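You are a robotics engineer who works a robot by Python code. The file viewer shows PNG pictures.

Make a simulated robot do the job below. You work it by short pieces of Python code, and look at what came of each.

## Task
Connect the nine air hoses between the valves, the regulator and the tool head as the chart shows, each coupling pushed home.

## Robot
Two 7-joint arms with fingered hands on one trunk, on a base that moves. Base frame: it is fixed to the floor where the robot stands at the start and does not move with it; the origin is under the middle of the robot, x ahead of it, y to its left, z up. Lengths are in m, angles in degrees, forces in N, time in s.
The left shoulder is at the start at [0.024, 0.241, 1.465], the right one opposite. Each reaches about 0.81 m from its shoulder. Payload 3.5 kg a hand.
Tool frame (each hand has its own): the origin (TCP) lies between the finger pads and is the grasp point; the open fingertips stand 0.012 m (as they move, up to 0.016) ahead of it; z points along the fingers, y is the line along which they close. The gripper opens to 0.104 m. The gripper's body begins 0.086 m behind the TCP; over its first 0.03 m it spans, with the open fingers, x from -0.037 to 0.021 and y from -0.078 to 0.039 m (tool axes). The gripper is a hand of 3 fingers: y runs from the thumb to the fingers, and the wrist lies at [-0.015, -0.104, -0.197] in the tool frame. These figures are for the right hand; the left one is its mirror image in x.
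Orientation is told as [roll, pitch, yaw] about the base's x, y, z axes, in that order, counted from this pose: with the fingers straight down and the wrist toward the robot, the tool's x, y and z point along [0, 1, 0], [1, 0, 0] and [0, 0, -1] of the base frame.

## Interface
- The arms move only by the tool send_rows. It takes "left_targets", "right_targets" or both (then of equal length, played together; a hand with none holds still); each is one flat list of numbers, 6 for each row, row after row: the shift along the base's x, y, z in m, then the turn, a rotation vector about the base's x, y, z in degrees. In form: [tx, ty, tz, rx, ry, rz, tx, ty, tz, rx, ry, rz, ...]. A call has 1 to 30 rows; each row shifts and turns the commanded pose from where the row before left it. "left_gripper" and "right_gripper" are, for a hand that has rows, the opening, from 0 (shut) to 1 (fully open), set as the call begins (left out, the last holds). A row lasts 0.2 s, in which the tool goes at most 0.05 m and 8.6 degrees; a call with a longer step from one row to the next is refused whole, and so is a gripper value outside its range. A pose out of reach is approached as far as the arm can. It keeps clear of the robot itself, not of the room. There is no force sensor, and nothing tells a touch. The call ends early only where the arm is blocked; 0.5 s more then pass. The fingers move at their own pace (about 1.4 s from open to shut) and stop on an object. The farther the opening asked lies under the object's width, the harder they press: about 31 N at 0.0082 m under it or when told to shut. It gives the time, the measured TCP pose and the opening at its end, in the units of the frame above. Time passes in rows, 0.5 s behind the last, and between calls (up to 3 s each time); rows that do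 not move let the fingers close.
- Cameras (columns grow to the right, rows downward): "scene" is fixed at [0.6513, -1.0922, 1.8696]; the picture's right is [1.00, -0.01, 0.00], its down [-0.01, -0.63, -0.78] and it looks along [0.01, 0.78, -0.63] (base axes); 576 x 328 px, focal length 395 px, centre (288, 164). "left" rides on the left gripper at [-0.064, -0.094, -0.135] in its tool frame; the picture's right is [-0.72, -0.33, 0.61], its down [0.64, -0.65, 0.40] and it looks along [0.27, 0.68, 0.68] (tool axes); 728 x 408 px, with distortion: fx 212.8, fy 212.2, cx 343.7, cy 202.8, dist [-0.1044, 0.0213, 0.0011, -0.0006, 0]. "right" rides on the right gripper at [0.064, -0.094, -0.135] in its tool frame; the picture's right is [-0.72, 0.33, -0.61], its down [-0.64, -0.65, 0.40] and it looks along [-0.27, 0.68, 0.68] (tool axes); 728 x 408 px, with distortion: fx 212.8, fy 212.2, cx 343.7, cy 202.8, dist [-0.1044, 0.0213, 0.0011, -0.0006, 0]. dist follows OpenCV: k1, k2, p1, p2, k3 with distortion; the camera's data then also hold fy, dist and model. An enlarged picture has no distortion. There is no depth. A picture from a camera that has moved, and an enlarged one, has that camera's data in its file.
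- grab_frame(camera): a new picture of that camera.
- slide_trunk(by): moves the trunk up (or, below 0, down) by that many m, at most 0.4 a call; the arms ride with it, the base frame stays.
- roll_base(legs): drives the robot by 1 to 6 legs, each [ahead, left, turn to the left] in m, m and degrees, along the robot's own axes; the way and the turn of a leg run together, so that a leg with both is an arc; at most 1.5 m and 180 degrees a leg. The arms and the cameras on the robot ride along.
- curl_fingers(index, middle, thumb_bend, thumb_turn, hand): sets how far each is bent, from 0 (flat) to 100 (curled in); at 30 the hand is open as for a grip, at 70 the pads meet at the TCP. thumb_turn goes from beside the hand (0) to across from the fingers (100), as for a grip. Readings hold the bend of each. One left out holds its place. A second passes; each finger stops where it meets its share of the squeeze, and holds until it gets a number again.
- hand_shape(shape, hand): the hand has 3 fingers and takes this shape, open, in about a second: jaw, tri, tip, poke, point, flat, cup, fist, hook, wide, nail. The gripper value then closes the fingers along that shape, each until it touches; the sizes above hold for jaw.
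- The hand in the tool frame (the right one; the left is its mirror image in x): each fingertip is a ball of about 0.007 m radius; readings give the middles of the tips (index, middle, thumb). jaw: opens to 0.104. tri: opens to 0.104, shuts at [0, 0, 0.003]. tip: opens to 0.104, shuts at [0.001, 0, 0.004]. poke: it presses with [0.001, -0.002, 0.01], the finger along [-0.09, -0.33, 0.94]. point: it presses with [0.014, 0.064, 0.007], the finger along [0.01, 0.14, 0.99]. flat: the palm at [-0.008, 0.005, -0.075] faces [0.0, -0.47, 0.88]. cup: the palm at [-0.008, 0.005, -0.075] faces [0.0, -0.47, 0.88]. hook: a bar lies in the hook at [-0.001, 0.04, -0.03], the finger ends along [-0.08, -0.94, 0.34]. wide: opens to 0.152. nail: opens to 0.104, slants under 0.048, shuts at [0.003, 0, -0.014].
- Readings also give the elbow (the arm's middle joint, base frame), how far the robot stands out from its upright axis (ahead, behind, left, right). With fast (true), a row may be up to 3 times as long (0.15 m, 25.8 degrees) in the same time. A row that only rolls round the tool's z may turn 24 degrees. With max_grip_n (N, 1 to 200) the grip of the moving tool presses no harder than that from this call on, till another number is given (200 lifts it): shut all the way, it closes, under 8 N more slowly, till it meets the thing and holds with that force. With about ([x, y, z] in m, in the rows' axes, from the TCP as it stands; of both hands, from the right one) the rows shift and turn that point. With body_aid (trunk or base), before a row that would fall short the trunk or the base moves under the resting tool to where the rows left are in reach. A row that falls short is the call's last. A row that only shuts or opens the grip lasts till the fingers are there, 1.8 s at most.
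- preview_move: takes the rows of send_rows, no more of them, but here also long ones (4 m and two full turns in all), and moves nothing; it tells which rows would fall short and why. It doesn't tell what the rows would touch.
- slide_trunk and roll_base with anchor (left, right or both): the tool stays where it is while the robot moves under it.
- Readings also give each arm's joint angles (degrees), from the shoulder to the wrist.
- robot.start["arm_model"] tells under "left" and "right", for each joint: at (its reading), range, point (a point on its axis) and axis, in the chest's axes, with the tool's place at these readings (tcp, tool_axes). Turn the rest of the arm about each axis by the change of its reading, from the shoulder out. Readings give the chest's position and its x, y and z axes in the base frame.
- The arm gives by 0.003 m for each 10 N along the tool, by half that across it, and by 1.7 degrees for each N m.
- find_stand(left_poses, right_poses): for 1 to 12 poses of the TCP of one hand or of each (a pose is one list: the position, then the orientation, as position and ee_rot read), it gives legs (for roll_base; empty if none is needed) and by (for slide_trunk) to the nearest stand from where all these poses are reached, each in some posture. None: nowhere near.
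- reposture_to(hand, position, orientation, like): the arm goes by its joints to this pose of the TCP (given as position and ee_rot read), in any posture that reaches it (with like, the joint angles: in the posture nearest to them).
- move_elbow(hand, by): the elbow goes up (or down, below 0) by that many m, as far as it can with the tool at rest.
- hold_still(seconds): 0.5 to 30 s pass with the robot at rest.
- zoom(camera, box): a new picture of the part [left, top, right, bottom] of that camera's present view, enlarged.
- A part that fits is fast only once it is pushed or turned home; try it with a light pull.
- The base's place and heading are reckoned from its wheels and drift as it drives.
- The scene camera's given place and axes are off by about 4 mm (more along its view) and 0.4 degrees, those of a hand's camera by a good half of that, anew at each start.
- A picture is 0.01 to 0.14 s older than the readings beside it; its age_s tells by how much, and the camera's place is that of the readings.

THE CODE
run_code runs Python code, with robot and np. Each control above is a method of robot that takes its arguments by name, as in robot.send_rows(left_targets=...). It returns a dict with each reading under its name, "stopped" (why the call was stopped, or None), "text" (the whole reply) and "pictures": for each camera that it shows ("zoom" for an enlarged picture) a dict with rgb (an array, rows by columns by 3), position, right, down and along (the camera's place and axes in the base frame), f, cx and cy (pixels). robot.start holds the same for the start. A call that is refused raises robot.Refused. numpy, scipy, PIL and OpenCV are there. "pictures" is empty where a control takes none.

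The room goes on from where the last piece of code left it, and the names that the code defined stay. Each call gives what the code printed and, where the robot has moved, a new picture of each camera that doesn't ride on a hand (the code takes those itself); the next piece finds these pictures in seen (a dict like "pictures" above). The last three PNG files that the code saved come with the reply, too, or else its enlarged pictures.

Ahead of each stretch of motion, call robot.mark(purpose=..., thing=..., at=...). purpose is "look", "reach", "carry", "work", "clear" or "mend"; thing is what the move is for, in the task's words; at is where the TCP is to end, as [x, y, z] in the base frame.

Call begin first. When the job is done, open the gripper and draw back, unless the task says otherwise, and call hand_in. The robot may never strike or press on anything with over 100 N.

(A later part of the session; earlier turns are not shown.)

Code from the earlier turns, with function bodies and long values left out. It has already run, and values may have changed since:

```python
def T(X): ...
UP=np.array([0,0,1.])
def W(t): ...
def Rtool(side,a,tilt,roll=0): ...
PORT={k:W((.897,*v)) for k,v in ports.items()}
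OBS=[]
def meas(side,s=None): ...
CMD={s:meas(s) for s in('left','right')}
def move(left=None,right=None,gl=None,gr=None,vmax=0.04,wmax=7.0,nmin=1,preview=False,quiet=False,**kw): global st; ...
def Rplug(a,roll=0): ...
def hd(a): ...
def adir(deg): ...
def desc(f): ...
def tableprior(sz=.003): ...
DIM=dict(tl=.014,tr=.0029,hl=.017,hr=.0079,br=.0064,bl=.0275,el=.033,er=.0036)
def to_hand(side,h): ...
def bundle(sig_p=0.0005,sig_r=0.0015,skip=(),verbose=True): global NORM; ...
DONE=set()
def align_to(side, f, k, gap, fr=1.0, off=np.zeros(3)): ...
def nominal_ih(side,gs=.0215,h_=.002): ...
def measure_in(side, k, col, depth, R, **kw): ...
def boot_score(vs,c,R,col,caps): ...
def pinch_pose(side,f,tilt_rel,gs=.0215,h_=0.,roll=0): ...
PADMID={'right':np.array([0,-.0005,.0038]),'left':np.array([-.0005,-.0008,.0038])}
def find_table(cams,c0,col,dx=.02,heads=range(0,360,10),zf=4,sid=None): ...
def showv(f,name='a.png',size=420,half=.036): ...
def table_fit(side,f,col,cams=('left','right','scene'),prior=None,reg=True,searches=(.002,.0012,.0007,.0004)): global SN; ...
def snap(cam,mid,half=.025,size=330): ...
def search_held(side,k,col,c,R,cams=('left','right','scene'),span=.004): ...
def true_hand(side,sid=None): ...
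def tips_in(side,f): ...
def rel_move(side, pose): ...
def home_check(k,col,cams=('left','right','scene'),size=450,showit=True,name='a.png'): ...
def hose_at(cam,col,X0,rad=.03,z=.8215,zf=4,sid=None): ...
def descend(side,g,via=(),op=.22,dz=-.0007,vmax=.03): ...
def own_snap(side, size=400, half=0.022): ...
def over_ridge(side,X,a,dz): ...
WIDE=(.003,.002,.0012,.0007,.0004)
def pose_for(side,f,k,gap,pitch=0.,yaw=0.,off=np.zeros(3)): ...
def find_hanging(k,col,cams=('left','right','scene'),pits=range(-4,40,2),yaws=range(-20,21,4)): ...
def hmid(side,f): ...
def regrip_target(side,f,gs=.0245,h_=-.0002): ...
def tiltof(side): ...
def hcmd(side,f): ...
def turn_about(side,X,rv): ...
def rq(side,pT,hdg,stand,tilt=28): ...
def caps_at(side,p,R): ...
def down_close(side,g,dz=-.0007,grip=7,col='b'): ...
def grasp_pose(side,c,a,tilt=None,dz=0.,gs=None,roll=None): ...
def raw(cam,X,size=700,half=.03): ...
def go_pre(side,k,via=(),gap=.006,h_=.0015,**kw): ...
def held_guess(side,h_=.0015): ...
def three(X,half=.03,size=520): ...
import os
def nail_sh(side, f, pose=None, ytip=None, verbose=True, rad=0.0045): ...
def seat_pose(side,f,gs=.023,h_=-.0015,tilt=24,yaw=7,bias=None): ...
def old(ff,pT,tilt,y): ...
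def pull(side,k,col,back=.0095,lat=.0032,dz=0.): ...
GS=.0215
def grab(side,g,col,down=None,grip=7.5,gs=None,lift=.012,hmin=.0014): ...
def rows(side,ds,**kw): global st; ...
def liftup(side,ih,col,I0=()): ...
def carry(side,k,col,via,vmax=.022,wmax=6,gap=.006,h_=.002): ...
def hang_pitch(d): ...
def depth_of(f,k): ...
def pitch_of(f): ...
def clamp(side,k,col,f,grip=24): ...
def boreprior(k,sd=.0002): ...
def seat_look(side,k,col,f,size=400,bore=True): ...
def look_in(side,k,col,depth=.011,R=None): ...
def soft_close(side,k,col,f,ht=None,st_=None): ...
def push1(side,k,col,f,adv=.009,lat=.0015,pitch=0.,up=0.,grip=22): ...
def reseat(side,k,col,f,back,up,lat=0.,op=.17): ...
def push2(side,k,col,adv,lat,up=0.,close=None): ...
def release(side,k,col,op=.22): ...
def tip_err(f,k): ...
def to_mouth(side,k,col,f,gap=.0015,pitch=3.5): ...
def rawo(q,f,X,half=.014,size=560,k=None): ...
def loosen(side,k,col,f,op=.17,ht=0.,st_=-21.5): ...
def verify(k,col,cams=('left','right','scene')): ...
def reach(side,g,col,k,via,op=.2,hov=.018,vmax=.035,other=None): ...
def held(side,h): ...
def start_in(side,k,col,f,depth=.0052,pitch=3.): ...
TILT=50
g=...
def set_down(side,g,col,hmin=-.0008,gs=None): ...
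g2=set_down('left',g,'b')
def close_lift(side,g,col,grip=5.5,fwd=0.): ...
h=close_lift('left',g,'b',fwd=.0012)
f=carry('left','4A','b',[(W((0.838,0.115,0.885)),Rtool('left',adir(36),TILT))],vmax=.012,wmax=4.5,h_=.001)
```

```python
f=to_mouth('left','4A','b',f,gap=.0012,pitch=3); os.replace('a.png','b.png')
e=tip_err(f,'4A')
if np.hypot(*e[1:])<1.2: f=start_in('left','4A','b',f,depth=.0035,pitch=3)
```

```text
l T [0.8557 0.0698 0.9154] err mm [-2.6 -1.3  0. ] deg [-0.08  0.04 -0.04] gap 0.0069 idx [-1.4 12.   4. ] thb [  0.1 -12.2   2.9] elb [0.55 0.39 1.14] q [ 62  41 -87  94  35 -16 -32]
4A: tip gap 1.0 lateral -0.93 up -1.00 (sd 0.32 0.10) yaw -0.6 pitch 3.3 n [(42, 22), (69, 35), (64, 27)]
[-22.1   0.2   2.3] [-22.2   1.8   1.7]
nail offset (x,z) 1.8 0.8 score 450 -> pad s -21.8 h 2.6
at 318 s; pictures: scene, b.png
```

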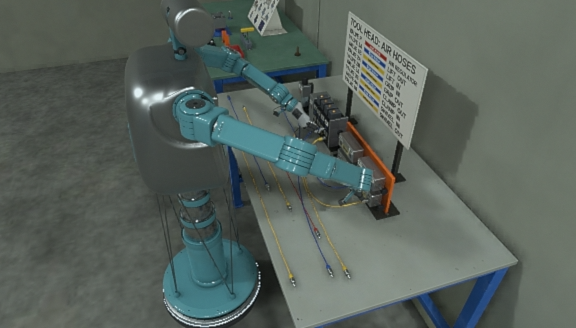

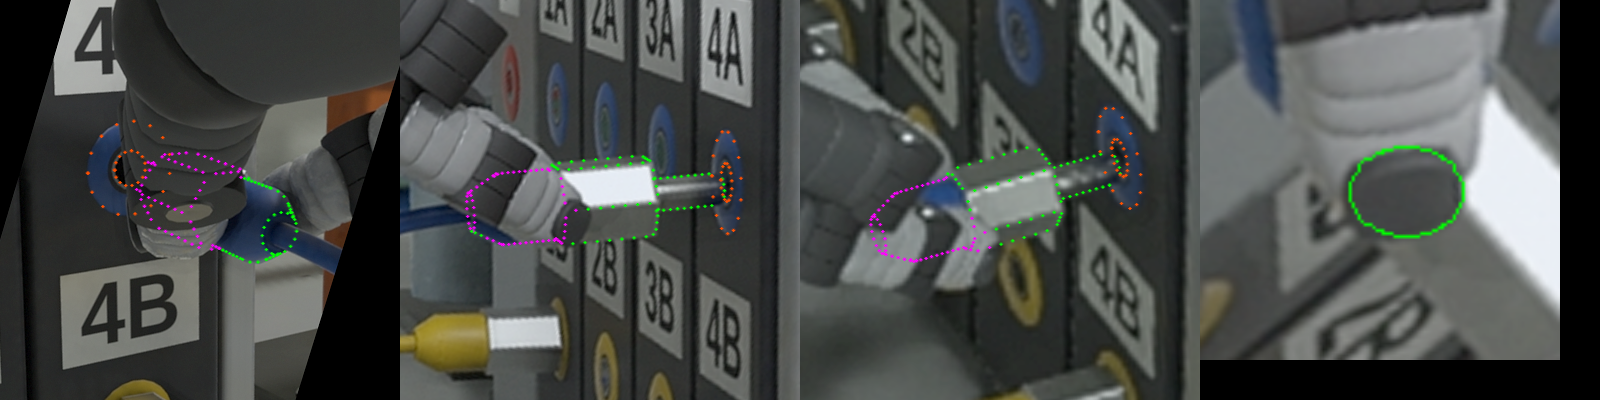

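```python
def damp(f,k,fr=.7):
    e=f['c']+f['R'][:,0]*DIM['tl']-PORT[k]; e-=NORM*(e@NORM); ff=dict(f); ff['c']=f['c']-e*(1-fr); return ff
f=start_in('left','4A','b',damp(f,'4A',.75),depth=.0035,pitch=3)
```

```text
l T [0.8596 0.0705 0.9156] err mm [-3.3 -1.  -0.9] deg [-0.05 -0.26 -0.19] gap 0.0069 idx [-1.4 12.   4. ] thb [  0.1 -12.2   2.9] elb [0.55 0.39 1.14] q [ 62  41 -87  93  35 -16 -32]
4A: tip gap -2.3 lateral 0.05 up 0.04 (sd 0.17 0.08) yaw 0.4 pitch 3.8 n [(42, 21), (69, 41), (63, 25)]
[-22.3   0.3   1.5] [-21.    1.8   2. ]
nail offset (x,z) 2.4 0.2 score 469 -> pad s -21.5 h 2.9
at 319 s; pictures: scene, a.png
```

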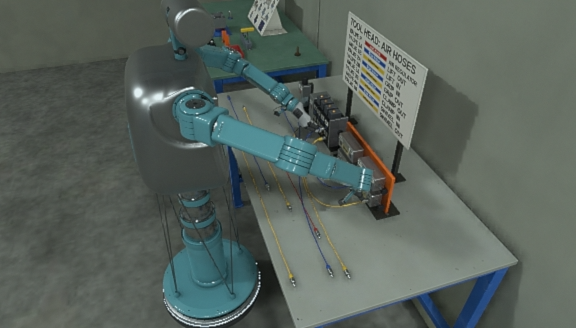

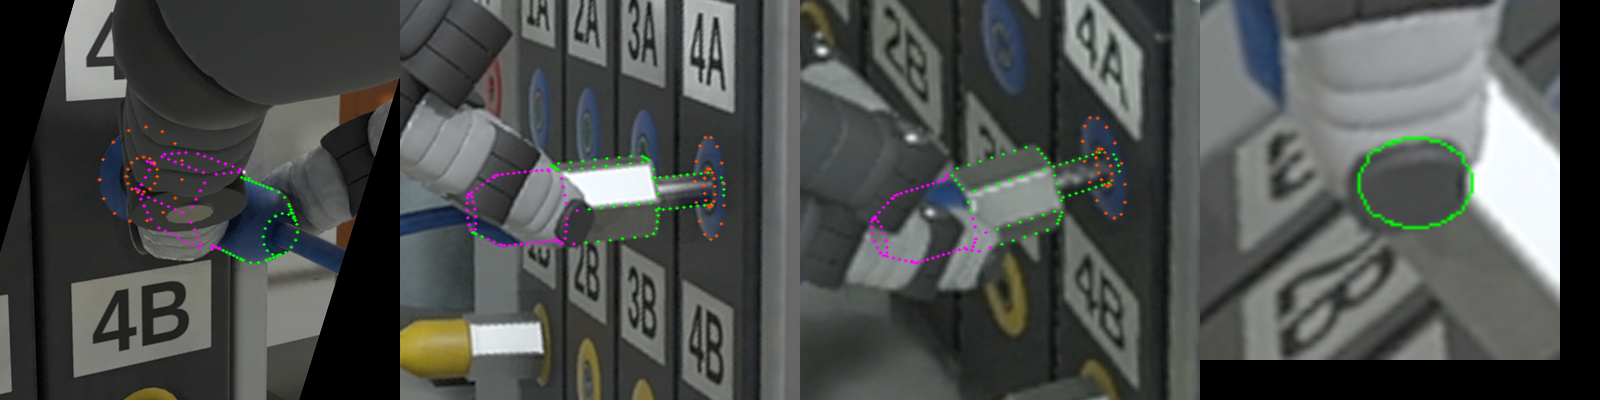

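```python
rows('left',[NORM*.0013])
f=seat_look('left','4A','b',dict(c=f['c']+NORM*.0008,R=f['R']))
```

```text
l T [0.8615 0.0721 0.9162] err mm [-2.6  0.6 -0.3] deg [-0.05 -0.16 -0.19] gap 0.007 idx [-1.4 12.   4. ] thb [ -0.9 -11.5   3. ] elb [0.55 0.38 1.15] q [ 62  40 -87  93  36 -16 -32]
4A: tip gap -3.2 lateral 0.03 up 0.14 (sd 0.17 0.08) yaw 0.1 pitch 4.1 n [(47, 23), (73, 50), (59, 26)]
[-20.8   2.1   2.4] [-20.6   1.6   2.1]
nail offset (x,z) 1.4 0.4 score 469 -> pad s -20.8 h 2.6
at 319 s; pictures: scene, a.png
```

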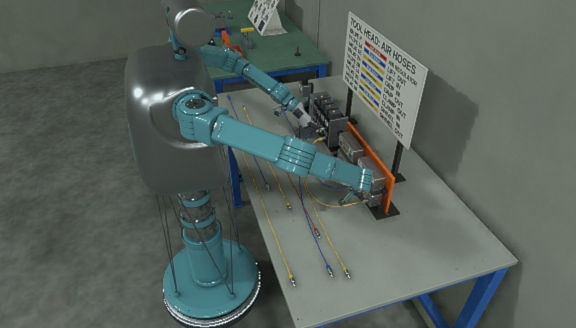

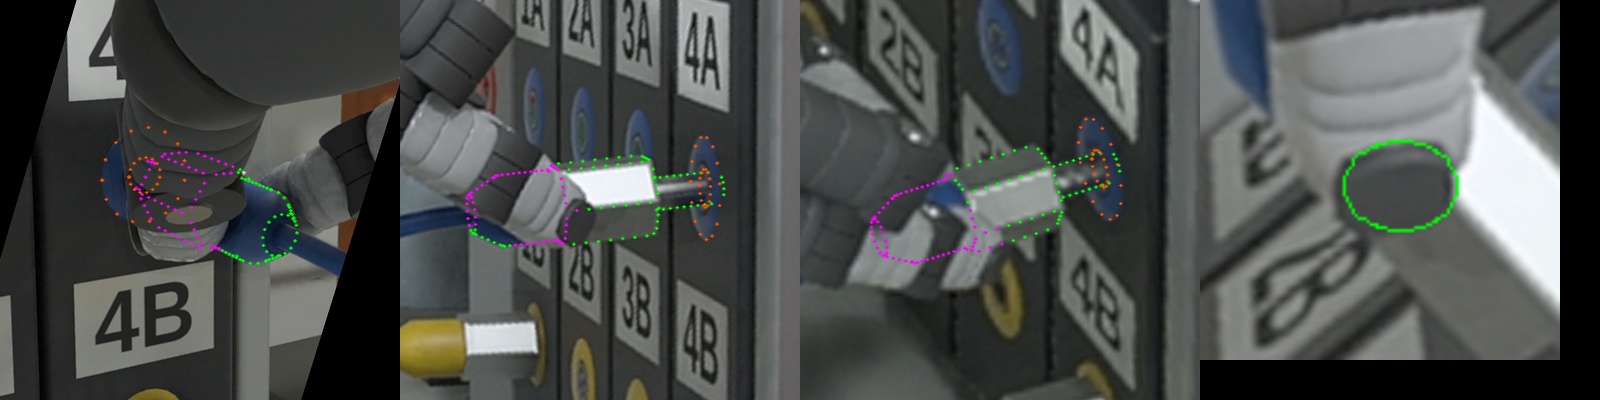

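```python
f=loosen('left','4A','b',f,ht=.4)
```

```text
l T [0.8636 0.0729 0.9112] err mm [-2.   1.4 -1.7] deg [ 0.07 -0.27  0.03] gap 0.0158 idx [-0.1 17.3  5.5] thb [ -0.5 -17.    2.6] elb [0.63 0.3  1.29] q [ 103   20 -146   80   41   15   15]
4A: tip gap -3.1 lateral -0.04 up 0.19 (sd 0.16 0.08) yaw 1.9 pitch 8.7 n [(67, 41), (71, 43), (51, 21)]
[-20.6   2.7  -0.7] [-20.4   2.8   0.5]
nail offset (x,z) 1.8 0.0 score 379 -> pad s -22.7 h 0.0
at 322 s; pictures: scene, a.png
```

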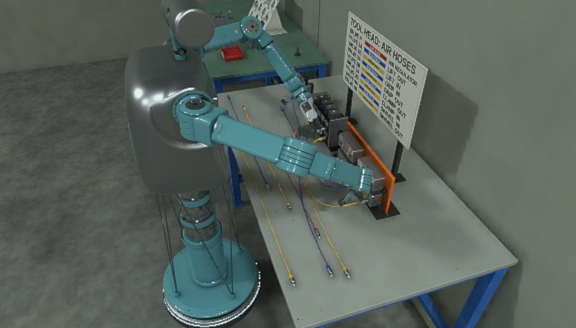

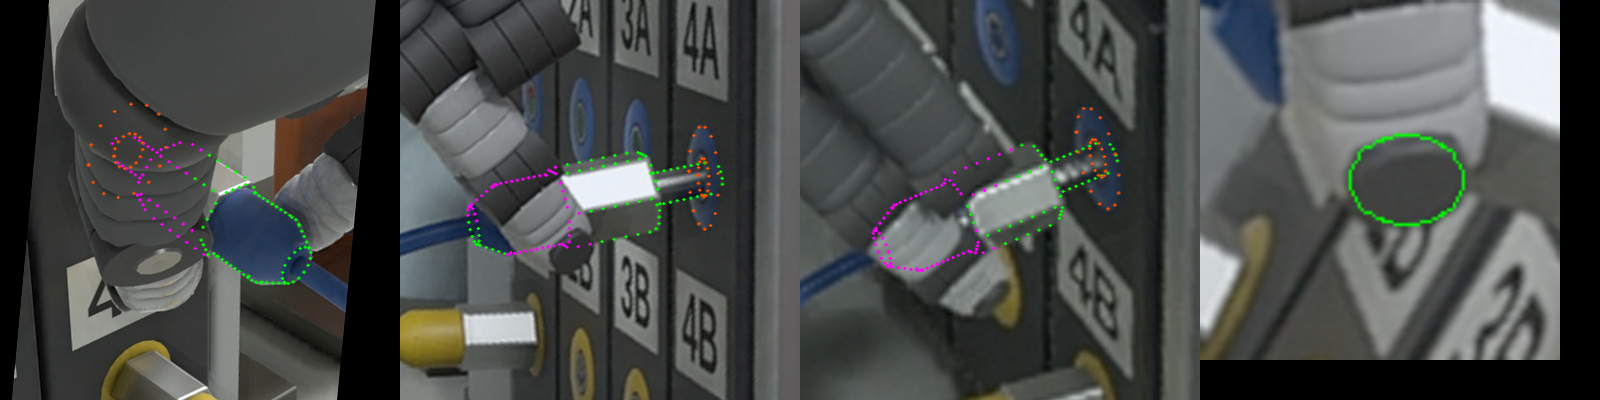

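```python
def soft_close(side,k,col,f,ht=.5,st_=-22.):
    lat=hmid(side,f)[1]
    Rp=Rplug(f['R'][:,0]); d=Rp@np.array([np.clip(st_-f['nail'][0],-3,3),-lat*.8 if abs(lat)>1.2 else 0,ht-f['nail'][2]])/1000; print('shift',(T(d)*1000).round(1))
    if np.linalg.norm(d)>.0009:
        rows(side,[d]); f=seat_look(side,k,col,f)
        if not -1.2<f['nail'][2]<1.3: print('SEAT OFF'); f['bad']=1; return f
    rows(side,[np.zeros(3)]*3,**{side+'_gripper':0.},max_grip_n=6.5)
    return seat_look(side,k,col,f)
f=soft_close('left','4A','b',f)
print('closed',f['nail'])
if not f.get('bad') and -4<f['nail'][2]<1.8 and f['n'][1][1]>20: f=push1('left','4A','b',f,adv=.0115,up=0.)
```

```text
shift [ 0.7 -2.1  0.6]
l T [0.8651 0.0699 0.9133] err mm [-1.2  0.5 -0.2] deg [ 0.07 -0.27  0.03] gap 0.0158 idx [-0.1 17.3  5.5] thb [ -0.5 -17.    2.6] elb [0.63 0.3  1.29] q [ 103   20 -146   80   41   14   15]
4A: tip gap -3.1 lateral 0.08 up 0.14 (sd 0.16 0.08) yaw 2.2 pitch 9.0 n [(62, 41), (73, 46), (45, 17)]
[-20.4   0.1   1.4] [-19.7   0.7   1.1]
nail offset (x,z) 0.2 0.2 score 362 -> pad s -22.6 h 1.3
SEAT OFF
closed [-22.5643 -23.6552   1.316 ]
at 323 s; pictures: scene, a.png
```

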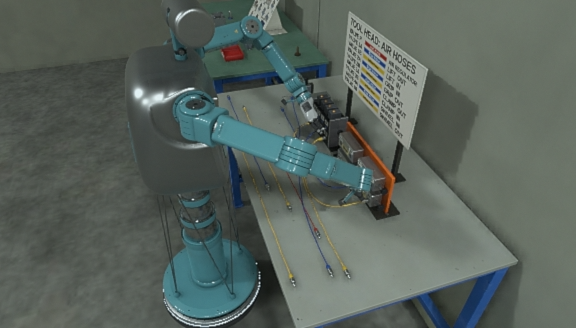

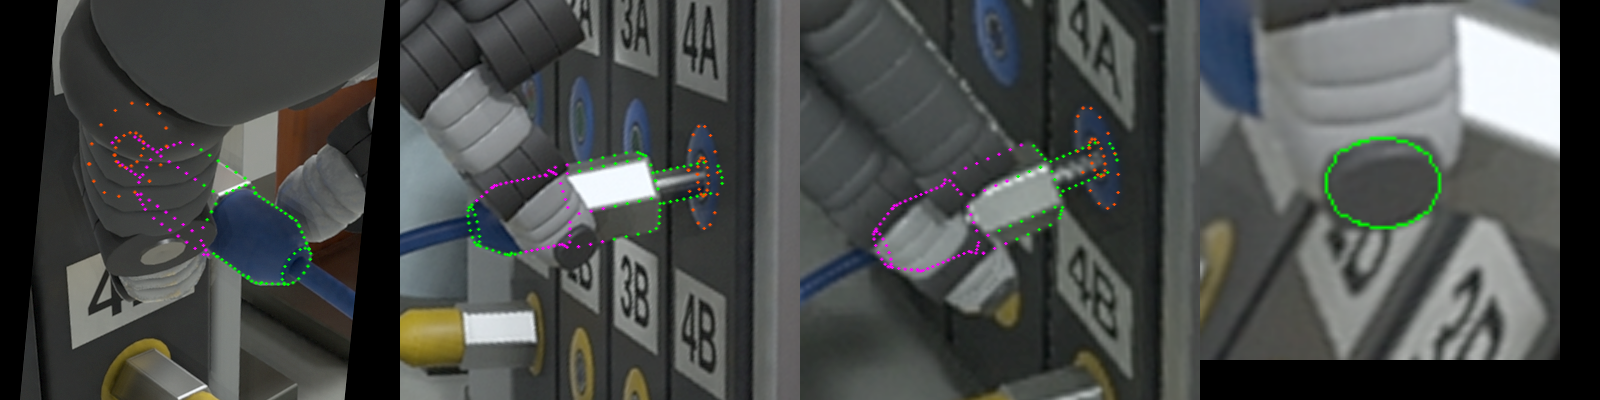

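```python
rows('left',[-UP*.0007]+[np.zeros(3)]*4,left_gripper=0.,max_grip_n=6.5)
f=seat_look('left','4A','b',f); print('closed',f['nail'])
if -4<f['nail'][2]<1.8 and f['n'][1][1]>20: f=push1('left','4A','b',f,adv=.0115,up=0.)
```

```text
l T [0.8646 0.0698 0.9103] err mm [-1.7  0.4 -2.5] deg [ 0.07 -0.27  0.13] gap 0.007 idx [-0.9 10.7  4.4] thb [ -1.3 -13.9   2.9] elb [0.63 0.3  1.29] q [ 102   20 -145   79   37   14   18]
4A: tip gap -2.7 lateral 0.07 up 0.19 (sd 0.17 0.09) yaw 1.6 pitch 10.8 n [(51, 24), (74, 49), (47, 16)]
[-20.2   0.2  -0.9] [-19.4   0.3   1.4]
nail offset (x,z) 1.2 -1.2 score 368 -> pad s -21.4 h 0.9
closed [-21.3979 -17.7288   0.9288]
l T [0.8708 0.072  0.9189] err mm [-7.2  0.3 -0. ] deg [-0.13  0.12 -0.07] gap 0.0058 idx [-1.9  9.4  3.6] thb [ -3.6 -11.8   3. ] elb [0.64 0.28 1.27] q [ 100   17 -142   64    7   32   56]
4A: tip gap -8.9 lateral 0.02 up -0.20 (sd 0.23 0.10) yaw -1.7 pitch -0.5 n [(40, 26), (88, 50), (59, 32)]
[-20.5  -0.    0.9] [-14.3   0.9   1.2]
nail offset (x,z) 0.2 1.0 score 381 -> pad s -20.9 h 0.7
at 327 s; pictures: scene, a.png
```

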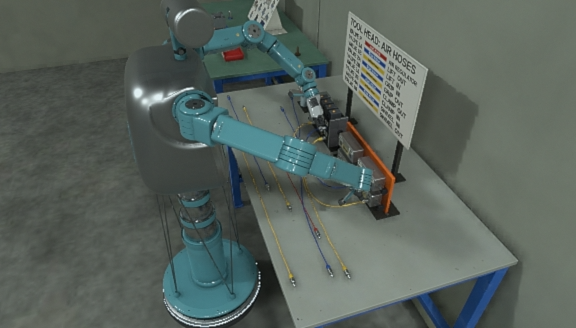

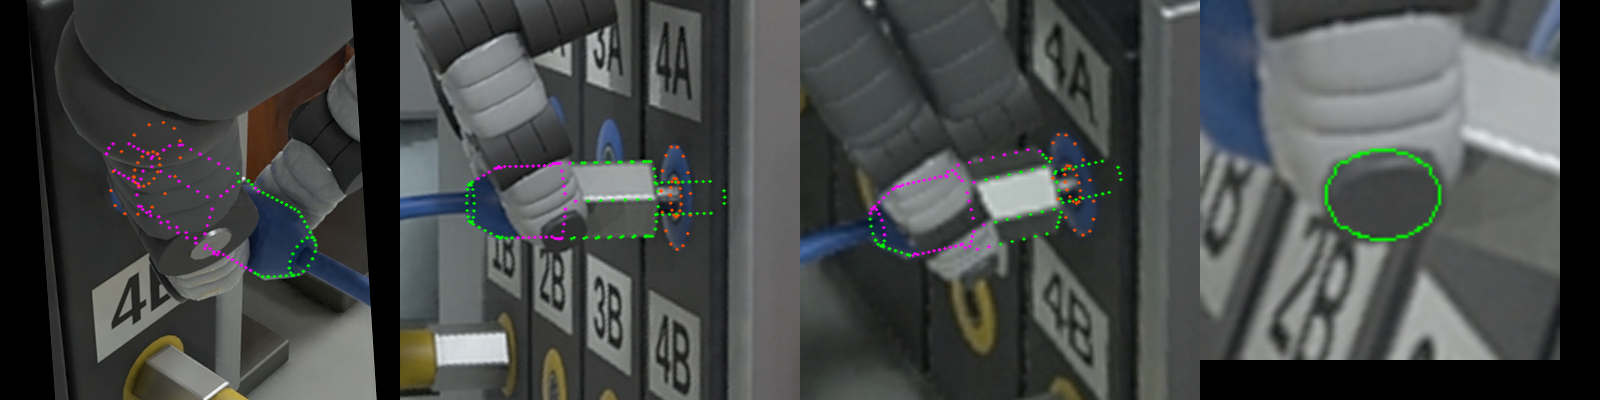

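```python
import inspect,time
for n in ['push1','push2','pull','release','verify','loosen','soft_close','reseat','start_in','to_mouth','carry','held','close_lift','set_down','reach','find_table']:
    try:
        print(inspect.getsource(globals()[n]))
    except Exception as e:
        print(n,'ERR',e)
```

```text
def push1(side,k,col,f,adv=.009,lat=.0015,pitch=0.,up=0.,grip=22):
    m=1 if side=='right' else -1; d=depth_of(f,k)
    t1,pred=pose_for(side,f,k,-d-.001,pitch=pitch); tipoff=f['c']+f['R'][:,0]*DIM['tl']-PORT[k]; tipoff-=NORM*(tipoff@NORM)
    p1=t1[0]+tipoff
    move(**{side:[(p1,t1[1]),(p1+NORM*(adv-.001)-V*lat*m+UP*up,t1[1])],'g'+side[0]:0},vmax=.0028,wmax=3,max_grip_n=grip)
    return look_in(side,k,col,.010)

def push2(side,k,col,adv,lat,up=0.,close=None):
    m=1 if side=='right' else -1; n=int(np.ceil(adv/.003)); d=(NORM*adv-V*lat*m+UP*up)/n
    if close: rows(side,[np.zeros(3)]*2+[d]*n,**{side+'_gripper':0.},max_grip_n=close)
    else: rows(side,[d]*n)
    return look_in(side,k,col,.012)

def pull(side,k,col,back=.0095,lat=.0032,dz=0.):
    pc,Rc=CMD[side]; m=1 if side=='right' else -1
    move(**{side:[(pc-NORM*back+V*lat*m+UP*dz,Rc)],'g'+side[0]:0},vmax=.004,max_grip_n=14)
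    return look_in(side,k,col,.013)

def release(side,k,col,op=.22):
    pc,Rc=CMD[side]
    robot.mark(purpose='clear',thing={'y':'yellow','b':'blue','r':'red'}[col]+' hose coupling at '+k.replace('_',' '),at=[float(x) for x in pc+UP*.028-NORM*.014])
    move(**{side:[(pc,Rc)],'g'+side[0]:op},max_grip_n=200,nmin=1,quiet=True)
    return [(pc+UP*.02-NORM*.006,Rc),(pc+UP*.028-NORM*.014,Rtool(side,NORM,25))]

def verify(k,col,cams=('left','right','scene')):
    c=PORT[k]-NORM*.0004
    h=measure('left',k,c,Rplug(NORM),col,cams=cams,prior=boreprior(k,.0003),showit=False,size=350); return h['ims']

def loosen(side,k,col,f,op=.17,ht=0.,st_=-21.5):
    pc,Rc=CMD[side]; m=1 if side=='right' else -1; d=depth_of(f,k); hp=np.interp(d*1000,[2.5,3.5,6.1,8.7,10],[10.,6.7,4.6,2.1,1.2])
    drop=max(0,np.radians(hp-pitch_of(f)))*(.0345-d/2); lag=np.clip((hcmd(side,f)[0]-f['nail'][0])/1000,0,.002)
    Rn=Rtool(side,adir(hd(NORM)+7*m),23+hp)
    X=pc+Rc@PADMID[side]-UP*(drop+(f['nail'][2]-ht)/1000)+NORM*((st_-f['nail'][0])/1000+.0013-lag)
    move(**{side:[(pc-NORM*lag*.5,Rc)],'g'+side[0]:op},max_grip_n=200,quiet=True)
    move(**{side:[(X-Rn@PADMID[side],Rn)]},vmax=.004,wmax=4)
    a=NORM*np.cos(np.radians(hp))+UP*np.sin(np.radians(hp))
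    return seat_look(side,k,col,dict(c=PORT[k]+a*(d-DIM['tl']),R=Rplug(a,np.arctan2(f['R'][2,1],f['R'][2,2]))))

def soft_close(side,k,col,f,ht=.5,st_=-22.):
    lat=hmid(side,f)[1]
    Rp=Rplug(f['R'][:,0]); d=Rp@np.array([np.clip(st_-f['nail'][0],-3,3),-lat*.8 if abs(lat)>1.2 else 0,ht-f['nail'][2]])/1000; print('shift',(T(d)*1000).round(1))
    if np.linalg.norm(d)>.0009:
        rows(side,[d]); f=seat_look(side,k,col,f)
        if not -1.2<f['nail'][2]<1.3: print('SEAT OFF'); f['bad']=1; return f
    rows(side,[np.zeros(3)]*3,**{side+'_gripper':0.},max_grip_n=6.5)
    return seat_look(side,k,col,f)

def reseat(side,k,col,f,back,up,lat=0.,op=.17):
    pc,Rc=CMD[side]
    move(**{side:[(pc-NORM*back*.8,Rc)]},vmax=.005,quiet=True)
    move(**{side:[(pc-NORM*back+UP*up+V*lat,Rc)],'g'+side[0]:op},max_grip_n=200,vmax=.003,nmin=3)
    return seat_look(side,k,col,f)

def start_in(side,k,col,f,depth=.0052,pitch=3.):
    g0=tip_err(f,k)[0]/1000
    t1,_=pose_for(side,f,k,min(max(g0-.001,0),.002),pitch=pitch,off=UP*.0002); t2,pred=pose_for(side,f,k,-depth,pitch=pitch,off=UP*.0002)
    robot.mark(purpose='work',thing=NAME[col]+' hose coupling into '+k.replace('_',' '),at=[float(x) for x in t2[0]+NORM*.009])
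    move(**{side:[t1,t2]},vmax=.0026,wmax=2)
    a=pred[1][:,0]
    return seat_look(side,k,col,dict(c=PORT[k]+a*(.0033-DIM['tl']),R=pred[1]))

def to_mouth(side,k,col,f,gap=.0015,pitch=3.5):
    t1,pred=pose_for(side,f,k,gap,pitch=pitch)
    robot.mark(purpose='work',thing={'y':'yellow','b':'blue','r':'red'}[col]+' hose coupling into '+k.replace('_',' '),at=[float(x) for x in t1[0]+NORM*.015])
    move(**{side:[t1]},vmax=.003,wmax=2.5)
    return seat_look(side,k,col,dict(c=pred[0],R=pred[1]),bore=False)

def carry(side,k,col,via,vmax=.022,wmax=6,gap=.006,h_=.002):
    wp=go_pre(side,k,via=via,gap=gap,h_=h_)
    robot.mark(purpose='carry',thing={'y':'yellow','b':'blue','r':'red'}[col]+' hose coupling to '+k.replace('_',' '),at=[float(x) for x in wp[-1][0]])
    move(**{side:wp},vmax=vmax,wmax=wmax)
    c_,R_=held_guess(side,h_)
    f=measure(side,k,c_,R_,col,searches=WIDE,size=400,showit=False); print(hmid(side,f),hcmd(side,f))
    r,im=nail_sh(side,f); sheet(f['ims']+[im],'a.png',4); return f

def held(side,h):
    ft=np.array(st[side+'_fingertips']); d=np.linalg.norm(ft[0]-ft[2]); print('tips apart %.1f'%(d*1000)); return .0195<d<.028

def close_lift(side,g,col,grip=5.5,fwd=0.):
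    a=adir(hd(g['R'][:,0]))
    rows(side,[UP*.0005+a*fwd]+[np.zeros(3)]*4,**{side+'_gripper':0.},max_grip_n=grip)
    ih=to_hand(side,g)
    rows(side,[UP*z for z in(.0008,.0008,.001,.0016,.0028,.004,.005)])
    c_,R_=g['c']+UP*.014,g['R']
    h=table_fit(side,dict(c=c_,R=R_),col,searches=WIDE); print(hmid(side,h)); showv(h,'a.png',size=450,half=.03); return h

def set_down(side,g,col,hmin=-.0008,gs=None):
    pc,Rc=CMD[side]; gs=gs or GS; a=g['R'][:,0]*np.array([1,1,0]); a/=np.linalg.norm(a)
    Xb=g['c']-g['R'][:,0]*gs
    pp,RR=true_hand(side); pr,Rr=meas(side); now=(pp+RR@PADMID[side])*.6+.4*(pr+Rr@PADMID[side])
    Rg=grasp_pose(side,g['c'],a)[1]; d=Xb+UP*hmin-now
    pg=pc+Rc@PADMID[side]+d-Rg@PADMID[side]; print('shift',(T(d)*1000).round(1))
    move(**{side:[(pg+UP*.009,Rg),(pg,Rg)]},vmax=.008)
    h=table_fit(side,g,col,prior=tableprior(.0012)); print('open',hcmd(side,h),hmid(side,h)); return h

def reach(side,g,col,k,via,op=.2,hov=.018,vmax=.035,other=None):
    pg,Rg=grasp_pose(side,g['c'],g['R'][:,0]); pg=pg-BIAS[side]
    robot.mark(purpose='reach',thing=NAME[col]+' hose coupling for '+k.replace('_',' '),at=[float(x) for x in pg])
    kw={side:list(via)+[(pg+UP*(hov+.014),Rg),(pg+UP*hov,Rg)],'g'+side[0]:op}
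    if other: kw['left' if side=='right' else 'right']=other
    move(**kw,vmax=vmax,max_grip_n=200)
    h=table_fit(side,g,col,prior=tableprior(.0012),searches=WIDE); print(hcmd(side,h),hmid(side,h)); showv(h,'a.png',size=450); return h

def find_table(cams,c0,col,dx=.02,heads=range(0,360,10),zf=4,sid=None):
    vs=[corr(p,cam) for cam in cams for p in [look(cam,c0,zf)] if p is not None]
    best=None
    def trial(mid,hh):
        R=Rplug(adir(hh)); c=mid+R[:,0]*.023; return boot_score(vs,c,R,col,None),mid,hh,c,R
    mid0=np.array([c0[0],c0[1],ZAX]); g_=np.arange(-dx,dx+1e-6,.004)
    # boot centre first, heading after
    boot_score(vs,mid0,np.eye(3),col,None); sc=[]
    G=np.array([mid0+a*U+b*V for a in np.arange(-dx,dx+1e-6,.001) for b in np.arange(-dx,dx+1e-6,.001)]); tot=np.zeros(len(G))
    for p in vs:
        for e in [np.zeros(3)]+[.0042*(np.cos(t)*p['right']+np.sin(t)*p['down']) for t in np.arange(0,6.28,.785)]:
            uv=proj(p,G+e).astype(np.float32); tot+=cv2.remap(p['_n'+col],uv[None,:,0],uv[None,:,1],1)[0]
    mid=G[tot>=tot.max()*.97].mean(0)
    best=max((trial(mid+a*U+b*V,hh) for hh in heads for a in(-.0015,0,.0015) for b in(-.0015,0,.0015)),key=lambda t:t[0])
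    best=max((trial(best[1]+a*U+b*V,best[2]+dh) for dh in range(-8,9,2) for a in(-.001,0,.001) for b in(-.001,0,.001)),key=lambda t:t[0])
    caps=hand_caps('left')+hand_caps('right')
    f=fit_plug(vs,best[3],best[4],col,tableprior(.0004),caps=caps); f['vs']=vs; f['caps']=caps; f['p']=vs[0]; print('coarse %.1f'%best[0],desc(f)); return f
at 327 s; pictures: none, as the robot has not moved
```

```python
t0=time.time()
f=push2('left','4A','b',.007,.0004)
print(depth_of(f,'4A'),time.time()-t0)
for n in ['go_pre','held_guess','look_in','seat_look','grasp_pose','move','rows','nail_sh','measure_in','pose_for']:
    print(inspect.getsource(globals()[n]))
```

```text
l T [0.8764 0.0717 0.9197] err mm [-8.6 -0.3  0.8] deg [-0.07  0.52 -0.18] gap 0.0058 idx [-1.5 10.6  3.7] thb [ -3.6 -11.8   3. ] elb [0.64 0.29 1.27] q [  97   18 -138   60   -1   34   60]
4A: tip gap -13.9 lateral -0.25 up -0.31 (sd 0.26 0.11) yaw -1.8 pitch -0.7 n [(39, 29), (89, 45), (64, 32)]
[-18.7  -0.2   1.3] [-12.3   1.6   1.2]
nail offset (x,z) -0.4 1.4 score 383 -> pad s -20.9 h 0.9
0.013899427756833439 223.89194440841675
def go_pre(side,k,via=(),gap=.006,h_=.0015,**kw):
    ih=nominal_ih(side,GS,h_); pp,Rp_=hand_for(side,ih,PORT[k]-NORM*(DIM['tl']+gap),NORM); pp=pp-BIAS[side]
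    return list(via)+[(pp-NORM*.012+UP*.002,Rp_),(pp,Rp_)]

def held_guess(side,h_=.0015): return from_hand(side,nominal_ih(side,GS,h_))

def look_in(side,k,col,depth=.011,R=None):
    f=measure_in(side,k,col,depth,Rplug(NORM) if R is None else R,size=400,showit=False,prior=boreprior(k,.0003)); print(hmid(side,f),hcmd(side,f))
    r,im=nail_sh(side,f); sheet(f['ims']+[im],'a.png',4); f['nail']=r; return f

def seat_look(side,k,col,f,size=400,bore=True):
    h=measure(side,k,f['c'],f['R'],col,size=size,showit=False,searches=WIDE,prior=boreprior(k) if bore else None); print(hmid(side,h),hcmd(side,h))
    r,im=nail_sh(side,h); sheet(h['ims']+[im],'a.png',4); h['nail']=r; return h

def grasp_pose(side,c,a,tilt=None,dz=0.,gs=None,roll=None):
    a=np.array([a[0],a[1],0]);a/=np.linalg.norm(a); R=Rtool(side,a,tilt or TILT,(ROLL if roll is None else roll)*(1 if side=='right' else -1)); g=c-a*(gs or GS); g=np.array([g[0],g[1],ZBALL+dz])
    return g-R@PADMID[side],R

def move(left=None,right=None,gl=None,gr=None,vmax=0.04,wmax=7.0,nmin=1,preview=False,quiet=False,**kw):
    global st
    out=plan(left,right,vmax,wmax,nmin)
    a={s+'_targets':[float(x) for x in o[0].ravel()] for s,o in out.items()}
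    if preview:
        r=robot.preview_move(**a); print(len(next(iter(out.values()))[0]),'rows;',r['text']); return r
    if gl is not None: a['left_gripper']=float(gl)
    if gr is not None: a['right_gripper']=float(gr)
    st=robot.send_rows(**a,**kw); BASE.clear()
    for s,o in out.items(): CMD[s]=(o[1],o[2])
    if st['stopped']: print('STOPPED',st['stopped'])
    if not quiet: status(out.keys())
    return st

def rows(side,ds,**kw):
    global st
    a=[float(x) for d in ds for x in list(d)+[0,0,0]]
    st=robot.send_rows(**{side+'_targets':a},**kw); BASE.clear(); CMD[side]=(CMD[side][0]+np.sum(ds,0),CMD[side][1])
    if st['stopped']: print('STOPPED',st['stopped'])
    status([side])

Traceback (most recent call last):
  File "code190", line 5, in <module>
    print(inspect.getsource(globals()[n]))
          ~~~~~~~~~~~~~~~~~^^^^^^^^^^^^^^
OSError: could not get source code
at 328 s; pictures: scene, a.png
```

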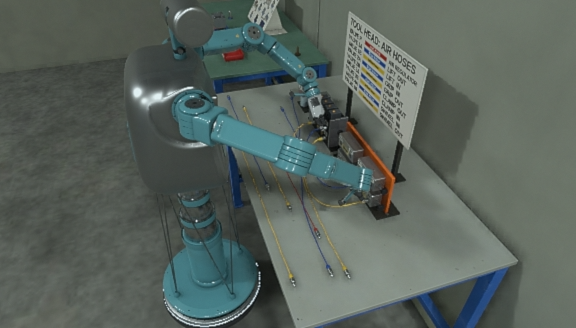

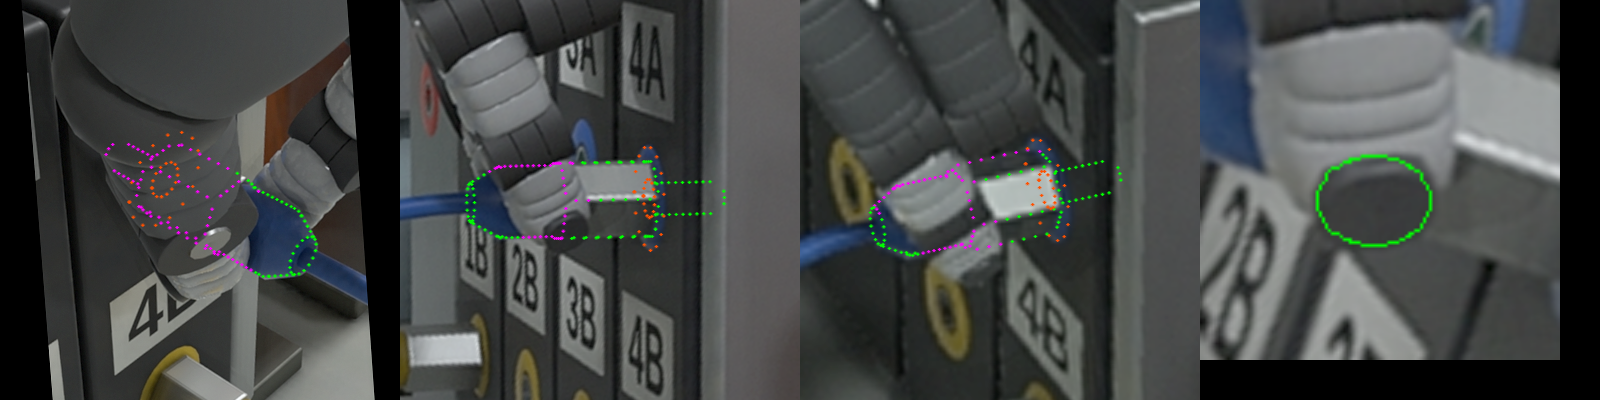

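```python
import cProfile,pstats,io
pr=cProfile.Profile(); t0=time.time(); pr.enable()
f=pull('left','4A','b',back=.0105,lat=.0015)
pr.disable(); print(depth_of(f,'4A'),time.time()-t0)
s=io.StringIO(); pstats.Stats(pr,stream=s).sort_stats('cumulative').print_stats(22); print(s.getvalue()[:4000])
```

```text
l T [0.8736 0.0722 0.9178] err mm [-0.9  1.6 -1.1] deg [-0.07 -0.19  0.44] gap 0.0067 idx [-5.4 10.2  3.9] thb [ -1.7 -13.1   2.9] elb [0.63 0.29 1.27] q [  97   20 -135   65   -6   30   63]
4A: tip gap -13.5 lateral -0.95 up -0.41 (sd 0.27 0.14) yaw -4.2 pitch -0.6 n [(42, 21), (89, 36), (63, 27)]
[-21.   -0.9  -0.3] [-22.4  -1.    1.2]
nail offset (x,z) 2.6 -2.2 score 310 -> pad s -20.8 h 3.5
0.013520037718914142 392.9645571708679
         23114031 function calls (23112893 primitive calls) in 392.964 seconds

   Ordered by: cumulative time
   List reduced from 554 to 22 due to restriction <22>

   ncalls  tottime  percall  cumtime  percall filename:lineno(function)
        1    0.000    0.000  392.964  392.964 code137:1(pull)
        1    0.000    0.000  390.220  390.220 code149:4(look_in)
        1    0.006    0.006  389.942  389.942 code50:6(measure_in)
        1    0.002    0.002  382.885  382.885 code44:8(measure)
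        1    0.387    0.387  345.798  345.798 code33:13(bundle)
    45357   19.940    0.000   47.402    0.001 code33:24(res)
       33    0.000    0.000   41.373    1.254 solution.py:20(answered)



at 329 s; pictures: scene, a.png
```

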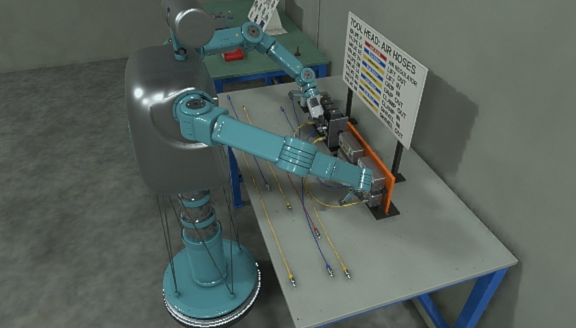

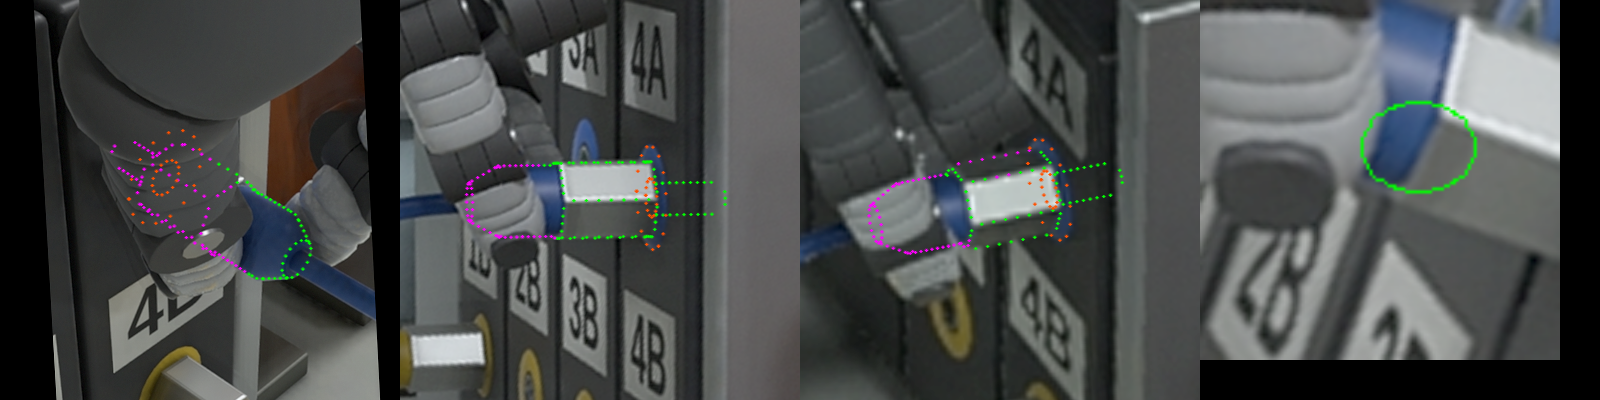

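```python
DONE.add('4A')
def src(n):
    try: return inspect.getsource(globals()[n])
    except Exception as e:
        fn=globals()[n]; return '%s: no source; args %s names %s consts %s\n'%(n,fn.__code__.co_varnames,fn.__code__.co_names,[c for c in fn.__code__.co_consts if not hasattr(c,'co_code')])
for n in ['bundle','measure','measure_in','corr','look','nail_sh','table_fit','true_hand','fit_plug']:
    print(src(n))
print(len(OBS),os.cpu_count())
```

```text
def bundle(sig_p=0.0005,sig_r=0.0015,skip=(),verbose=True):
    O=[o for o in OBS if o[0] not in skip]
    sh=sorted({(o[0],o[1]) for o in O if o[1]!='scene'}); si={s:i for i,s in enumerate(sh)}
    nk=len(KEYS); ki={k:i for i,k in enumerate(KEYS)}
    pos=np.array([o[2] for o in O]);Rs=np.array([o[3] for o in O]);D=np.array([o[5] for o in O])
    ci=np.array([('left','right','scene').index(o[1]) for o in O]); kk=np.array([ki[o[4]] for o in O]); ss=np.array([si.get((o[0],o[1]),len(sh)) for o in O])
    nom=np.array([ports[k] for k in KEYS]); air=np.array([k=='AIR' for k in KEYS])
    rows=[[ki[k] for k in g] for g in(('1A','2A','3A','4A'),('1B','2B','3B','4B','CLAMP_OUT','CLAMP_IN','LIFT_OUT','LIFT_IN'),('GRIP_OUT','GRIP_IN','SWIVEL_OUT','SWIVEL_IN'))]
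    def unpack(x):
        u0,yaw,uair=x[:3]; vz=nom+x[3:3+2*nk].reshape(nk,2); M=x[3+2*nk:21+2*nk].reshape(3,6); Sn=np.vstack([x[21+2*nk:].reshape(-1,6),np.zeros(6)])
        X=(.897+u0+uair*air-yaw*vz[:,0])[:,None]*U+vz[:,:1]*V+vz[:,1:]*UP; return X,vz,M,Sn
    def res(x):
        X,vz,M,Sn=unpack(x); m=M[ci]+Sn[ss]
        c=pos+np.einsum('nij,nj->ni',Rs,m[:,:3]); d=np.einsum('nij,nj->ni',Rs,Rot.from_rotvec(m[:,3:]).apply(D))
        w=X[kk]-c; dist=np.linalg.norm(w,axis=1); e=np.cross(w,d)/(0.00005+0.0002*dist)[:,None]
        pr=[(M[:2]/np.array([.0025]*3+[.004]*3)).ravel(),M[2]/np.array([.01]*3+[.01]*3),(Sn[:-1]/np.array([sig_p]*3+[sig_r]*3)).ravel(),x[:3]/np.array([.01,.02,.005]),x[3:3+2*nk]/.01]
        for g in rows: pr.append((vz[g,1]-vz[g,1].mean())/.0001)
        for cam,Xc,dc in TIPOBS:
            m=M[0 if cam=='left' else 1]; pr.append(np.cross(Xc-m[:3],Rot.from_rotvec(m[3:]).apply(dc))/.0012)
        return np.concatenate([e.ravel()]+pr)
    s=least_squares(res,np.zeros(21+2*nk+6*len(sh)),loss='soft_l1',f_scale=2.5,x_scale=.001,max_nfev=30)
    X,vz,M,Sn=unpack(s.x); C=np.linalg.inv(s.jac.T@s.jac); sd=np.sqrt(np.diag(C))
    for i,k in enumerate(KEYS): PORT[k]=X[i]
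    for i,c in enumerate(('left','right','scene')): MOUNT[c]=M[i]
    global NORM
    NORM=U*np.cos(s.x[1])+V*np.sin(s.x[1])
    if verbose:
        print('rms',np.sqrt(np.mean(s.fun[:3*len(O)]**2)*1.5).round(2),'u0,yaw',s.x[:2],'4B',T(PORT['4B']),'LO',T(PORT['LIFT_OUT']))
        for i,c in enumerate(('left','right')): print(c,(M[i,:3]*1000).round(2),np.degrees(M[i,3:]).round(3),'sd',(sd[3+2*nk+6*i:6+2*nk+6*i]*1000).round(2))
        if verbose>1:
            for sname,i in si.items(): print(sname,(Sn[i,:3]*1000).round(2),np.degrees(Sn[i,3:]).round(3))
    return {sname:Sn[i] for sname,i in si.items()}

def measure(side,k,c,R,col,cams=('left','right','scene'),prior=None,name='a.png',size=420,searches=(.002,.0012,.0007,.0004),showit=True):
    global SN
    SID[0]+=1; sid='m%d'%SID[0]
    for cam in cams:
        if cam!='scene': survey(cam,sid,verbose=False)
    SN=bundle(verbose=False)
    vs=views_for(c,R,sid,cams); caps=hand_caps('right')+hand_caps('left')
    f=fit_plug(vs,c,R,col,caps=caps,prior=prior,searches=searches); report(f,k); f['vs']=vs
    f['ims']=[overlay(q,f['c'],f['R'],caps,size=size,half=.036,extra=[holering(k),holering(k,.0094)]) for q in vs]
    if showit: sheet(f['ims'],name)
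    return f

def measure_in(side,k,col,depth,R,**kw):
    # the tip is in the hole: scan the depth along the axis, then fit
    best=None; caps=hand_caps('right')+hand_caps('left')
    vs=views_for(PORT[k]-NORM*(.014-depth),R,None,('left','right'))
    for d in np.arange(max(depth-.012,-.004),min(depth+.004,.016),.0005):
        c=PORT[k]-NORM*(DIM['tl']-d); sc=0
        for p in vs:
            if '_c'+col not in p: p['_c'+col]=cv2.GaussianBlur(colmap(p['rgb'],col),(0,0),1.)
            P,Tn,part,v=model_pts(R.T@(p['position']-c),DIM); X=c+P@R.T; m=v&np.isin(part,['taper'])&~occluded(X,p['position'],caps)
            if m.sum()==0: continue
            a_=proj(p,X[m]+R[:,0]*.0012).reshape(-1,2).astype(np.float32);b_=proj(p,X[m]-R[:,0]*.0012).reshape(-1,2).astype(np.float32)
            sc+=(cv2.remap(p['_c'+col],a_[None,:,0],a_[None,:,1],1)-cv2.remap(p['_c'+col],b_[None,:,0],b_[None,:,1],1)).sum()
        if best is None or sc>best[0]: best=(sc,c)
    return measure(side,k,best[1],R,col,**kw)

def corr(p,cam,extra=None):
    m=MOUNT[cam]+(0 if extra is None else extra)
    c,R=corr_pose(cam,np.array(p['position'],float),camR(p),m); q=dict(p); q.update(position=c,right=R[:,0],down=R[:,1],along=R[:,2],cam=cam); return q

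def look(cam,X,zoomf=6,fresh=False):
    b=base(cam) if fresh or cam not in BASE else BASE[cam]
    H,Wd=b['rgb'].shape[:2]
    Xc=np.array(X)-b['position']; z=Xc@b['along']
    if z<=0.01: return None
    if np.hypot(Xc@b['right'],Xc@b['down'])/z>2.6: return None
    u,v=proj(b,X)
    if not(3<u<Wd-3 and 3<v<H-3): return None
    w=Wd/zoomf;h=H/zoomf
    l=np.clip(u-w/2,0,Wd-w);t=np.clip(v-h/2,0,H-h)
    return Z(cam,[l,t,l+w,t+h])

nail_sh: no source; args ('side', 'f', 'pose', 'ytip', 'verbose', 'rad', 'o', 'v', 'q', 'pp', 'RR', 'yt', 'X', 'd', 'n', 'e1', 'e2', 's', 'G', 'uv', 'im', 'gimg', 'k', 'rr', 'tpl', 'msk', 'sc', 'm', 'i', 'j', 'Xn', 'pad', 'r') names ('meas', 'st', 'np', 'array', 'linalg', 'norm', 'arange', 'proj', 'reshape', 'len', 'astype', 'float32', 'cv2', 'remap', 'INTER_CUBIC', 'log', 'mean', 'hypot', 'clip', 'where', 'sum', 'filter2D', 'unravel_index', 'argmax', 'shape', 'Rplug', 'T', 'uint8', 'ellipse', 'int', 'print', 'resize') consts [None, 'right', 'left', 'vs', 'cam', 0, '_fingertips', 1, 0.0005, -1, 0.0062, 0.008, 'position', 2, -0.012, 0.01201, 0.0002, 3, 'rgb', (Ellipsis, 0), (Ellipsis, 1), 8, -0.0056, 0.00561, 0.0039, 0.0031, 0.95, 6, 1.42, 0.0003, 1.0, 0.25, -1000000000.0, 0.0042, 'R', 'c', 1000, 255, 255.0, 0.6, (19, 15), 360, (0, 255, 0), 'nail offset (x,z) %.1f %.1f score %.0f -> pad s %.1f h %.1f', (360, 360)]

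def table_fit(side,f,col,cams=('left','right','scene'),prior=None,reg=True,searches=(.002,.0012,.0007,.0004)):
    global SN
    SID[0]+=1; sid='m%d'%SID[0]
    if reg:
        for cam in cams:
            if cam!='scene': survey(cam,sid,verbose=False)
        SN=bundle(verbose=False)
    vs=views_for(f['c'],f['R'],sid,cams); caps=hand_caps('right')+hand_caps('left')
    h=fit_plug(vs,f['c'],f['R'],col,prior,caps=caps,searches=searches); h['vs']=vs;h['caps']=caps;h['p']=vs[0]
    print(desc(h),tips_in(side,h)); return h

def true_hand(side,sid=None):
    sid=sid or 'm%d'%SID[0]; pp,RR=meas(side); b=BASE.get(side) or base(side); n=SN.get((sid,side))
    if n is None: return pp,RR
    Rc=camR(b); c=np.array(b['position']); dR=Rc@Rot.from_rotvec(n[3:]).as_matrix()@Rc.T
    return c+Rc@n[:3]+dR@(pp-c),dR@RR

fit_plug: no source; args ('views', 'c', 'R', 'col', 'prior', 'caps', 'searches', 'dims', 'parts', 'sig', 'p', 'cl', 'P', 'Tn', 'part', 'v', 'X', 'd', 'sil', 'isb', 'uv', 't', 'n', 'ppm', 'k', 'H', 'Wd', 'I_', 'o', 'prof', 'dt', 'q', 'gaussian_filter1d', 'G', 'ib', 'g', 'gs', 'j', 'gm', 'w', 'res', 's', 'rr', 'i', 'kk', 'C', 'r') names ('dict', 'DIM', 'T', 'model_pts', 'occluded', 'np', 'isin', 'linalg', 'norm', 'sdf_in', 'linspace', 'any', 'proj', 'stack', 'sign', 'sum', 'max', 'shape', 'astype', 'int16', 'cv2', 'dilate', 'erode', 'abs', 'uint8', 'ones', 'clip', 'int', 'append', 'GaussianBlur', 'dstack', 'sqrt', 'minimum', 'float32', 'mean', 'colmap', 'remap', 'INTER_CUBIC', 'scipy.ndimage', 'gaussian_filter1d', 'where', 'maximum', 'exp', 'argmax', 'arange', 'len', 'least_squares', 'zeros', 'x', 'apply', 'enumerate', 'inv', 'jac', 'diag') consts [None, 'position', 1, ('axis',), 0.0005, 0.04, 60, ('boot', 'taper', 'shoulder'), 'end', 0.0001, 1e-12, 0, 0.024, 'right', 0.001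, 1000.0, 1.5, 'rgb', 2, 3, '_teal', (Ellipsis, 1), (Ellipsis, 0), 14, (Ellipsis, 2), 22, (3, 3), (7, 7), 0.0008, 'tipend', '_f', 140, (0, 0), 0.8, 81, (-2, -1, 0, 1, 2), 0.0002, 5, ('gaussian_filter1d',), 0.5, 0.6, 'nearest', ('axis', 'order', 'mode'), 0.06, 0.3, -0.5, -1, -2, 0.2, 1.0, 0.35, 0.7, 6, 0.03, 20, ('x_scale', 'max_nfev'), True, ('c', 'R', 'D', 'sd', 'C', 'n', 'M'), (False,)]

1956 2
at 329 s; pictures: none, as the robot has not moved
```

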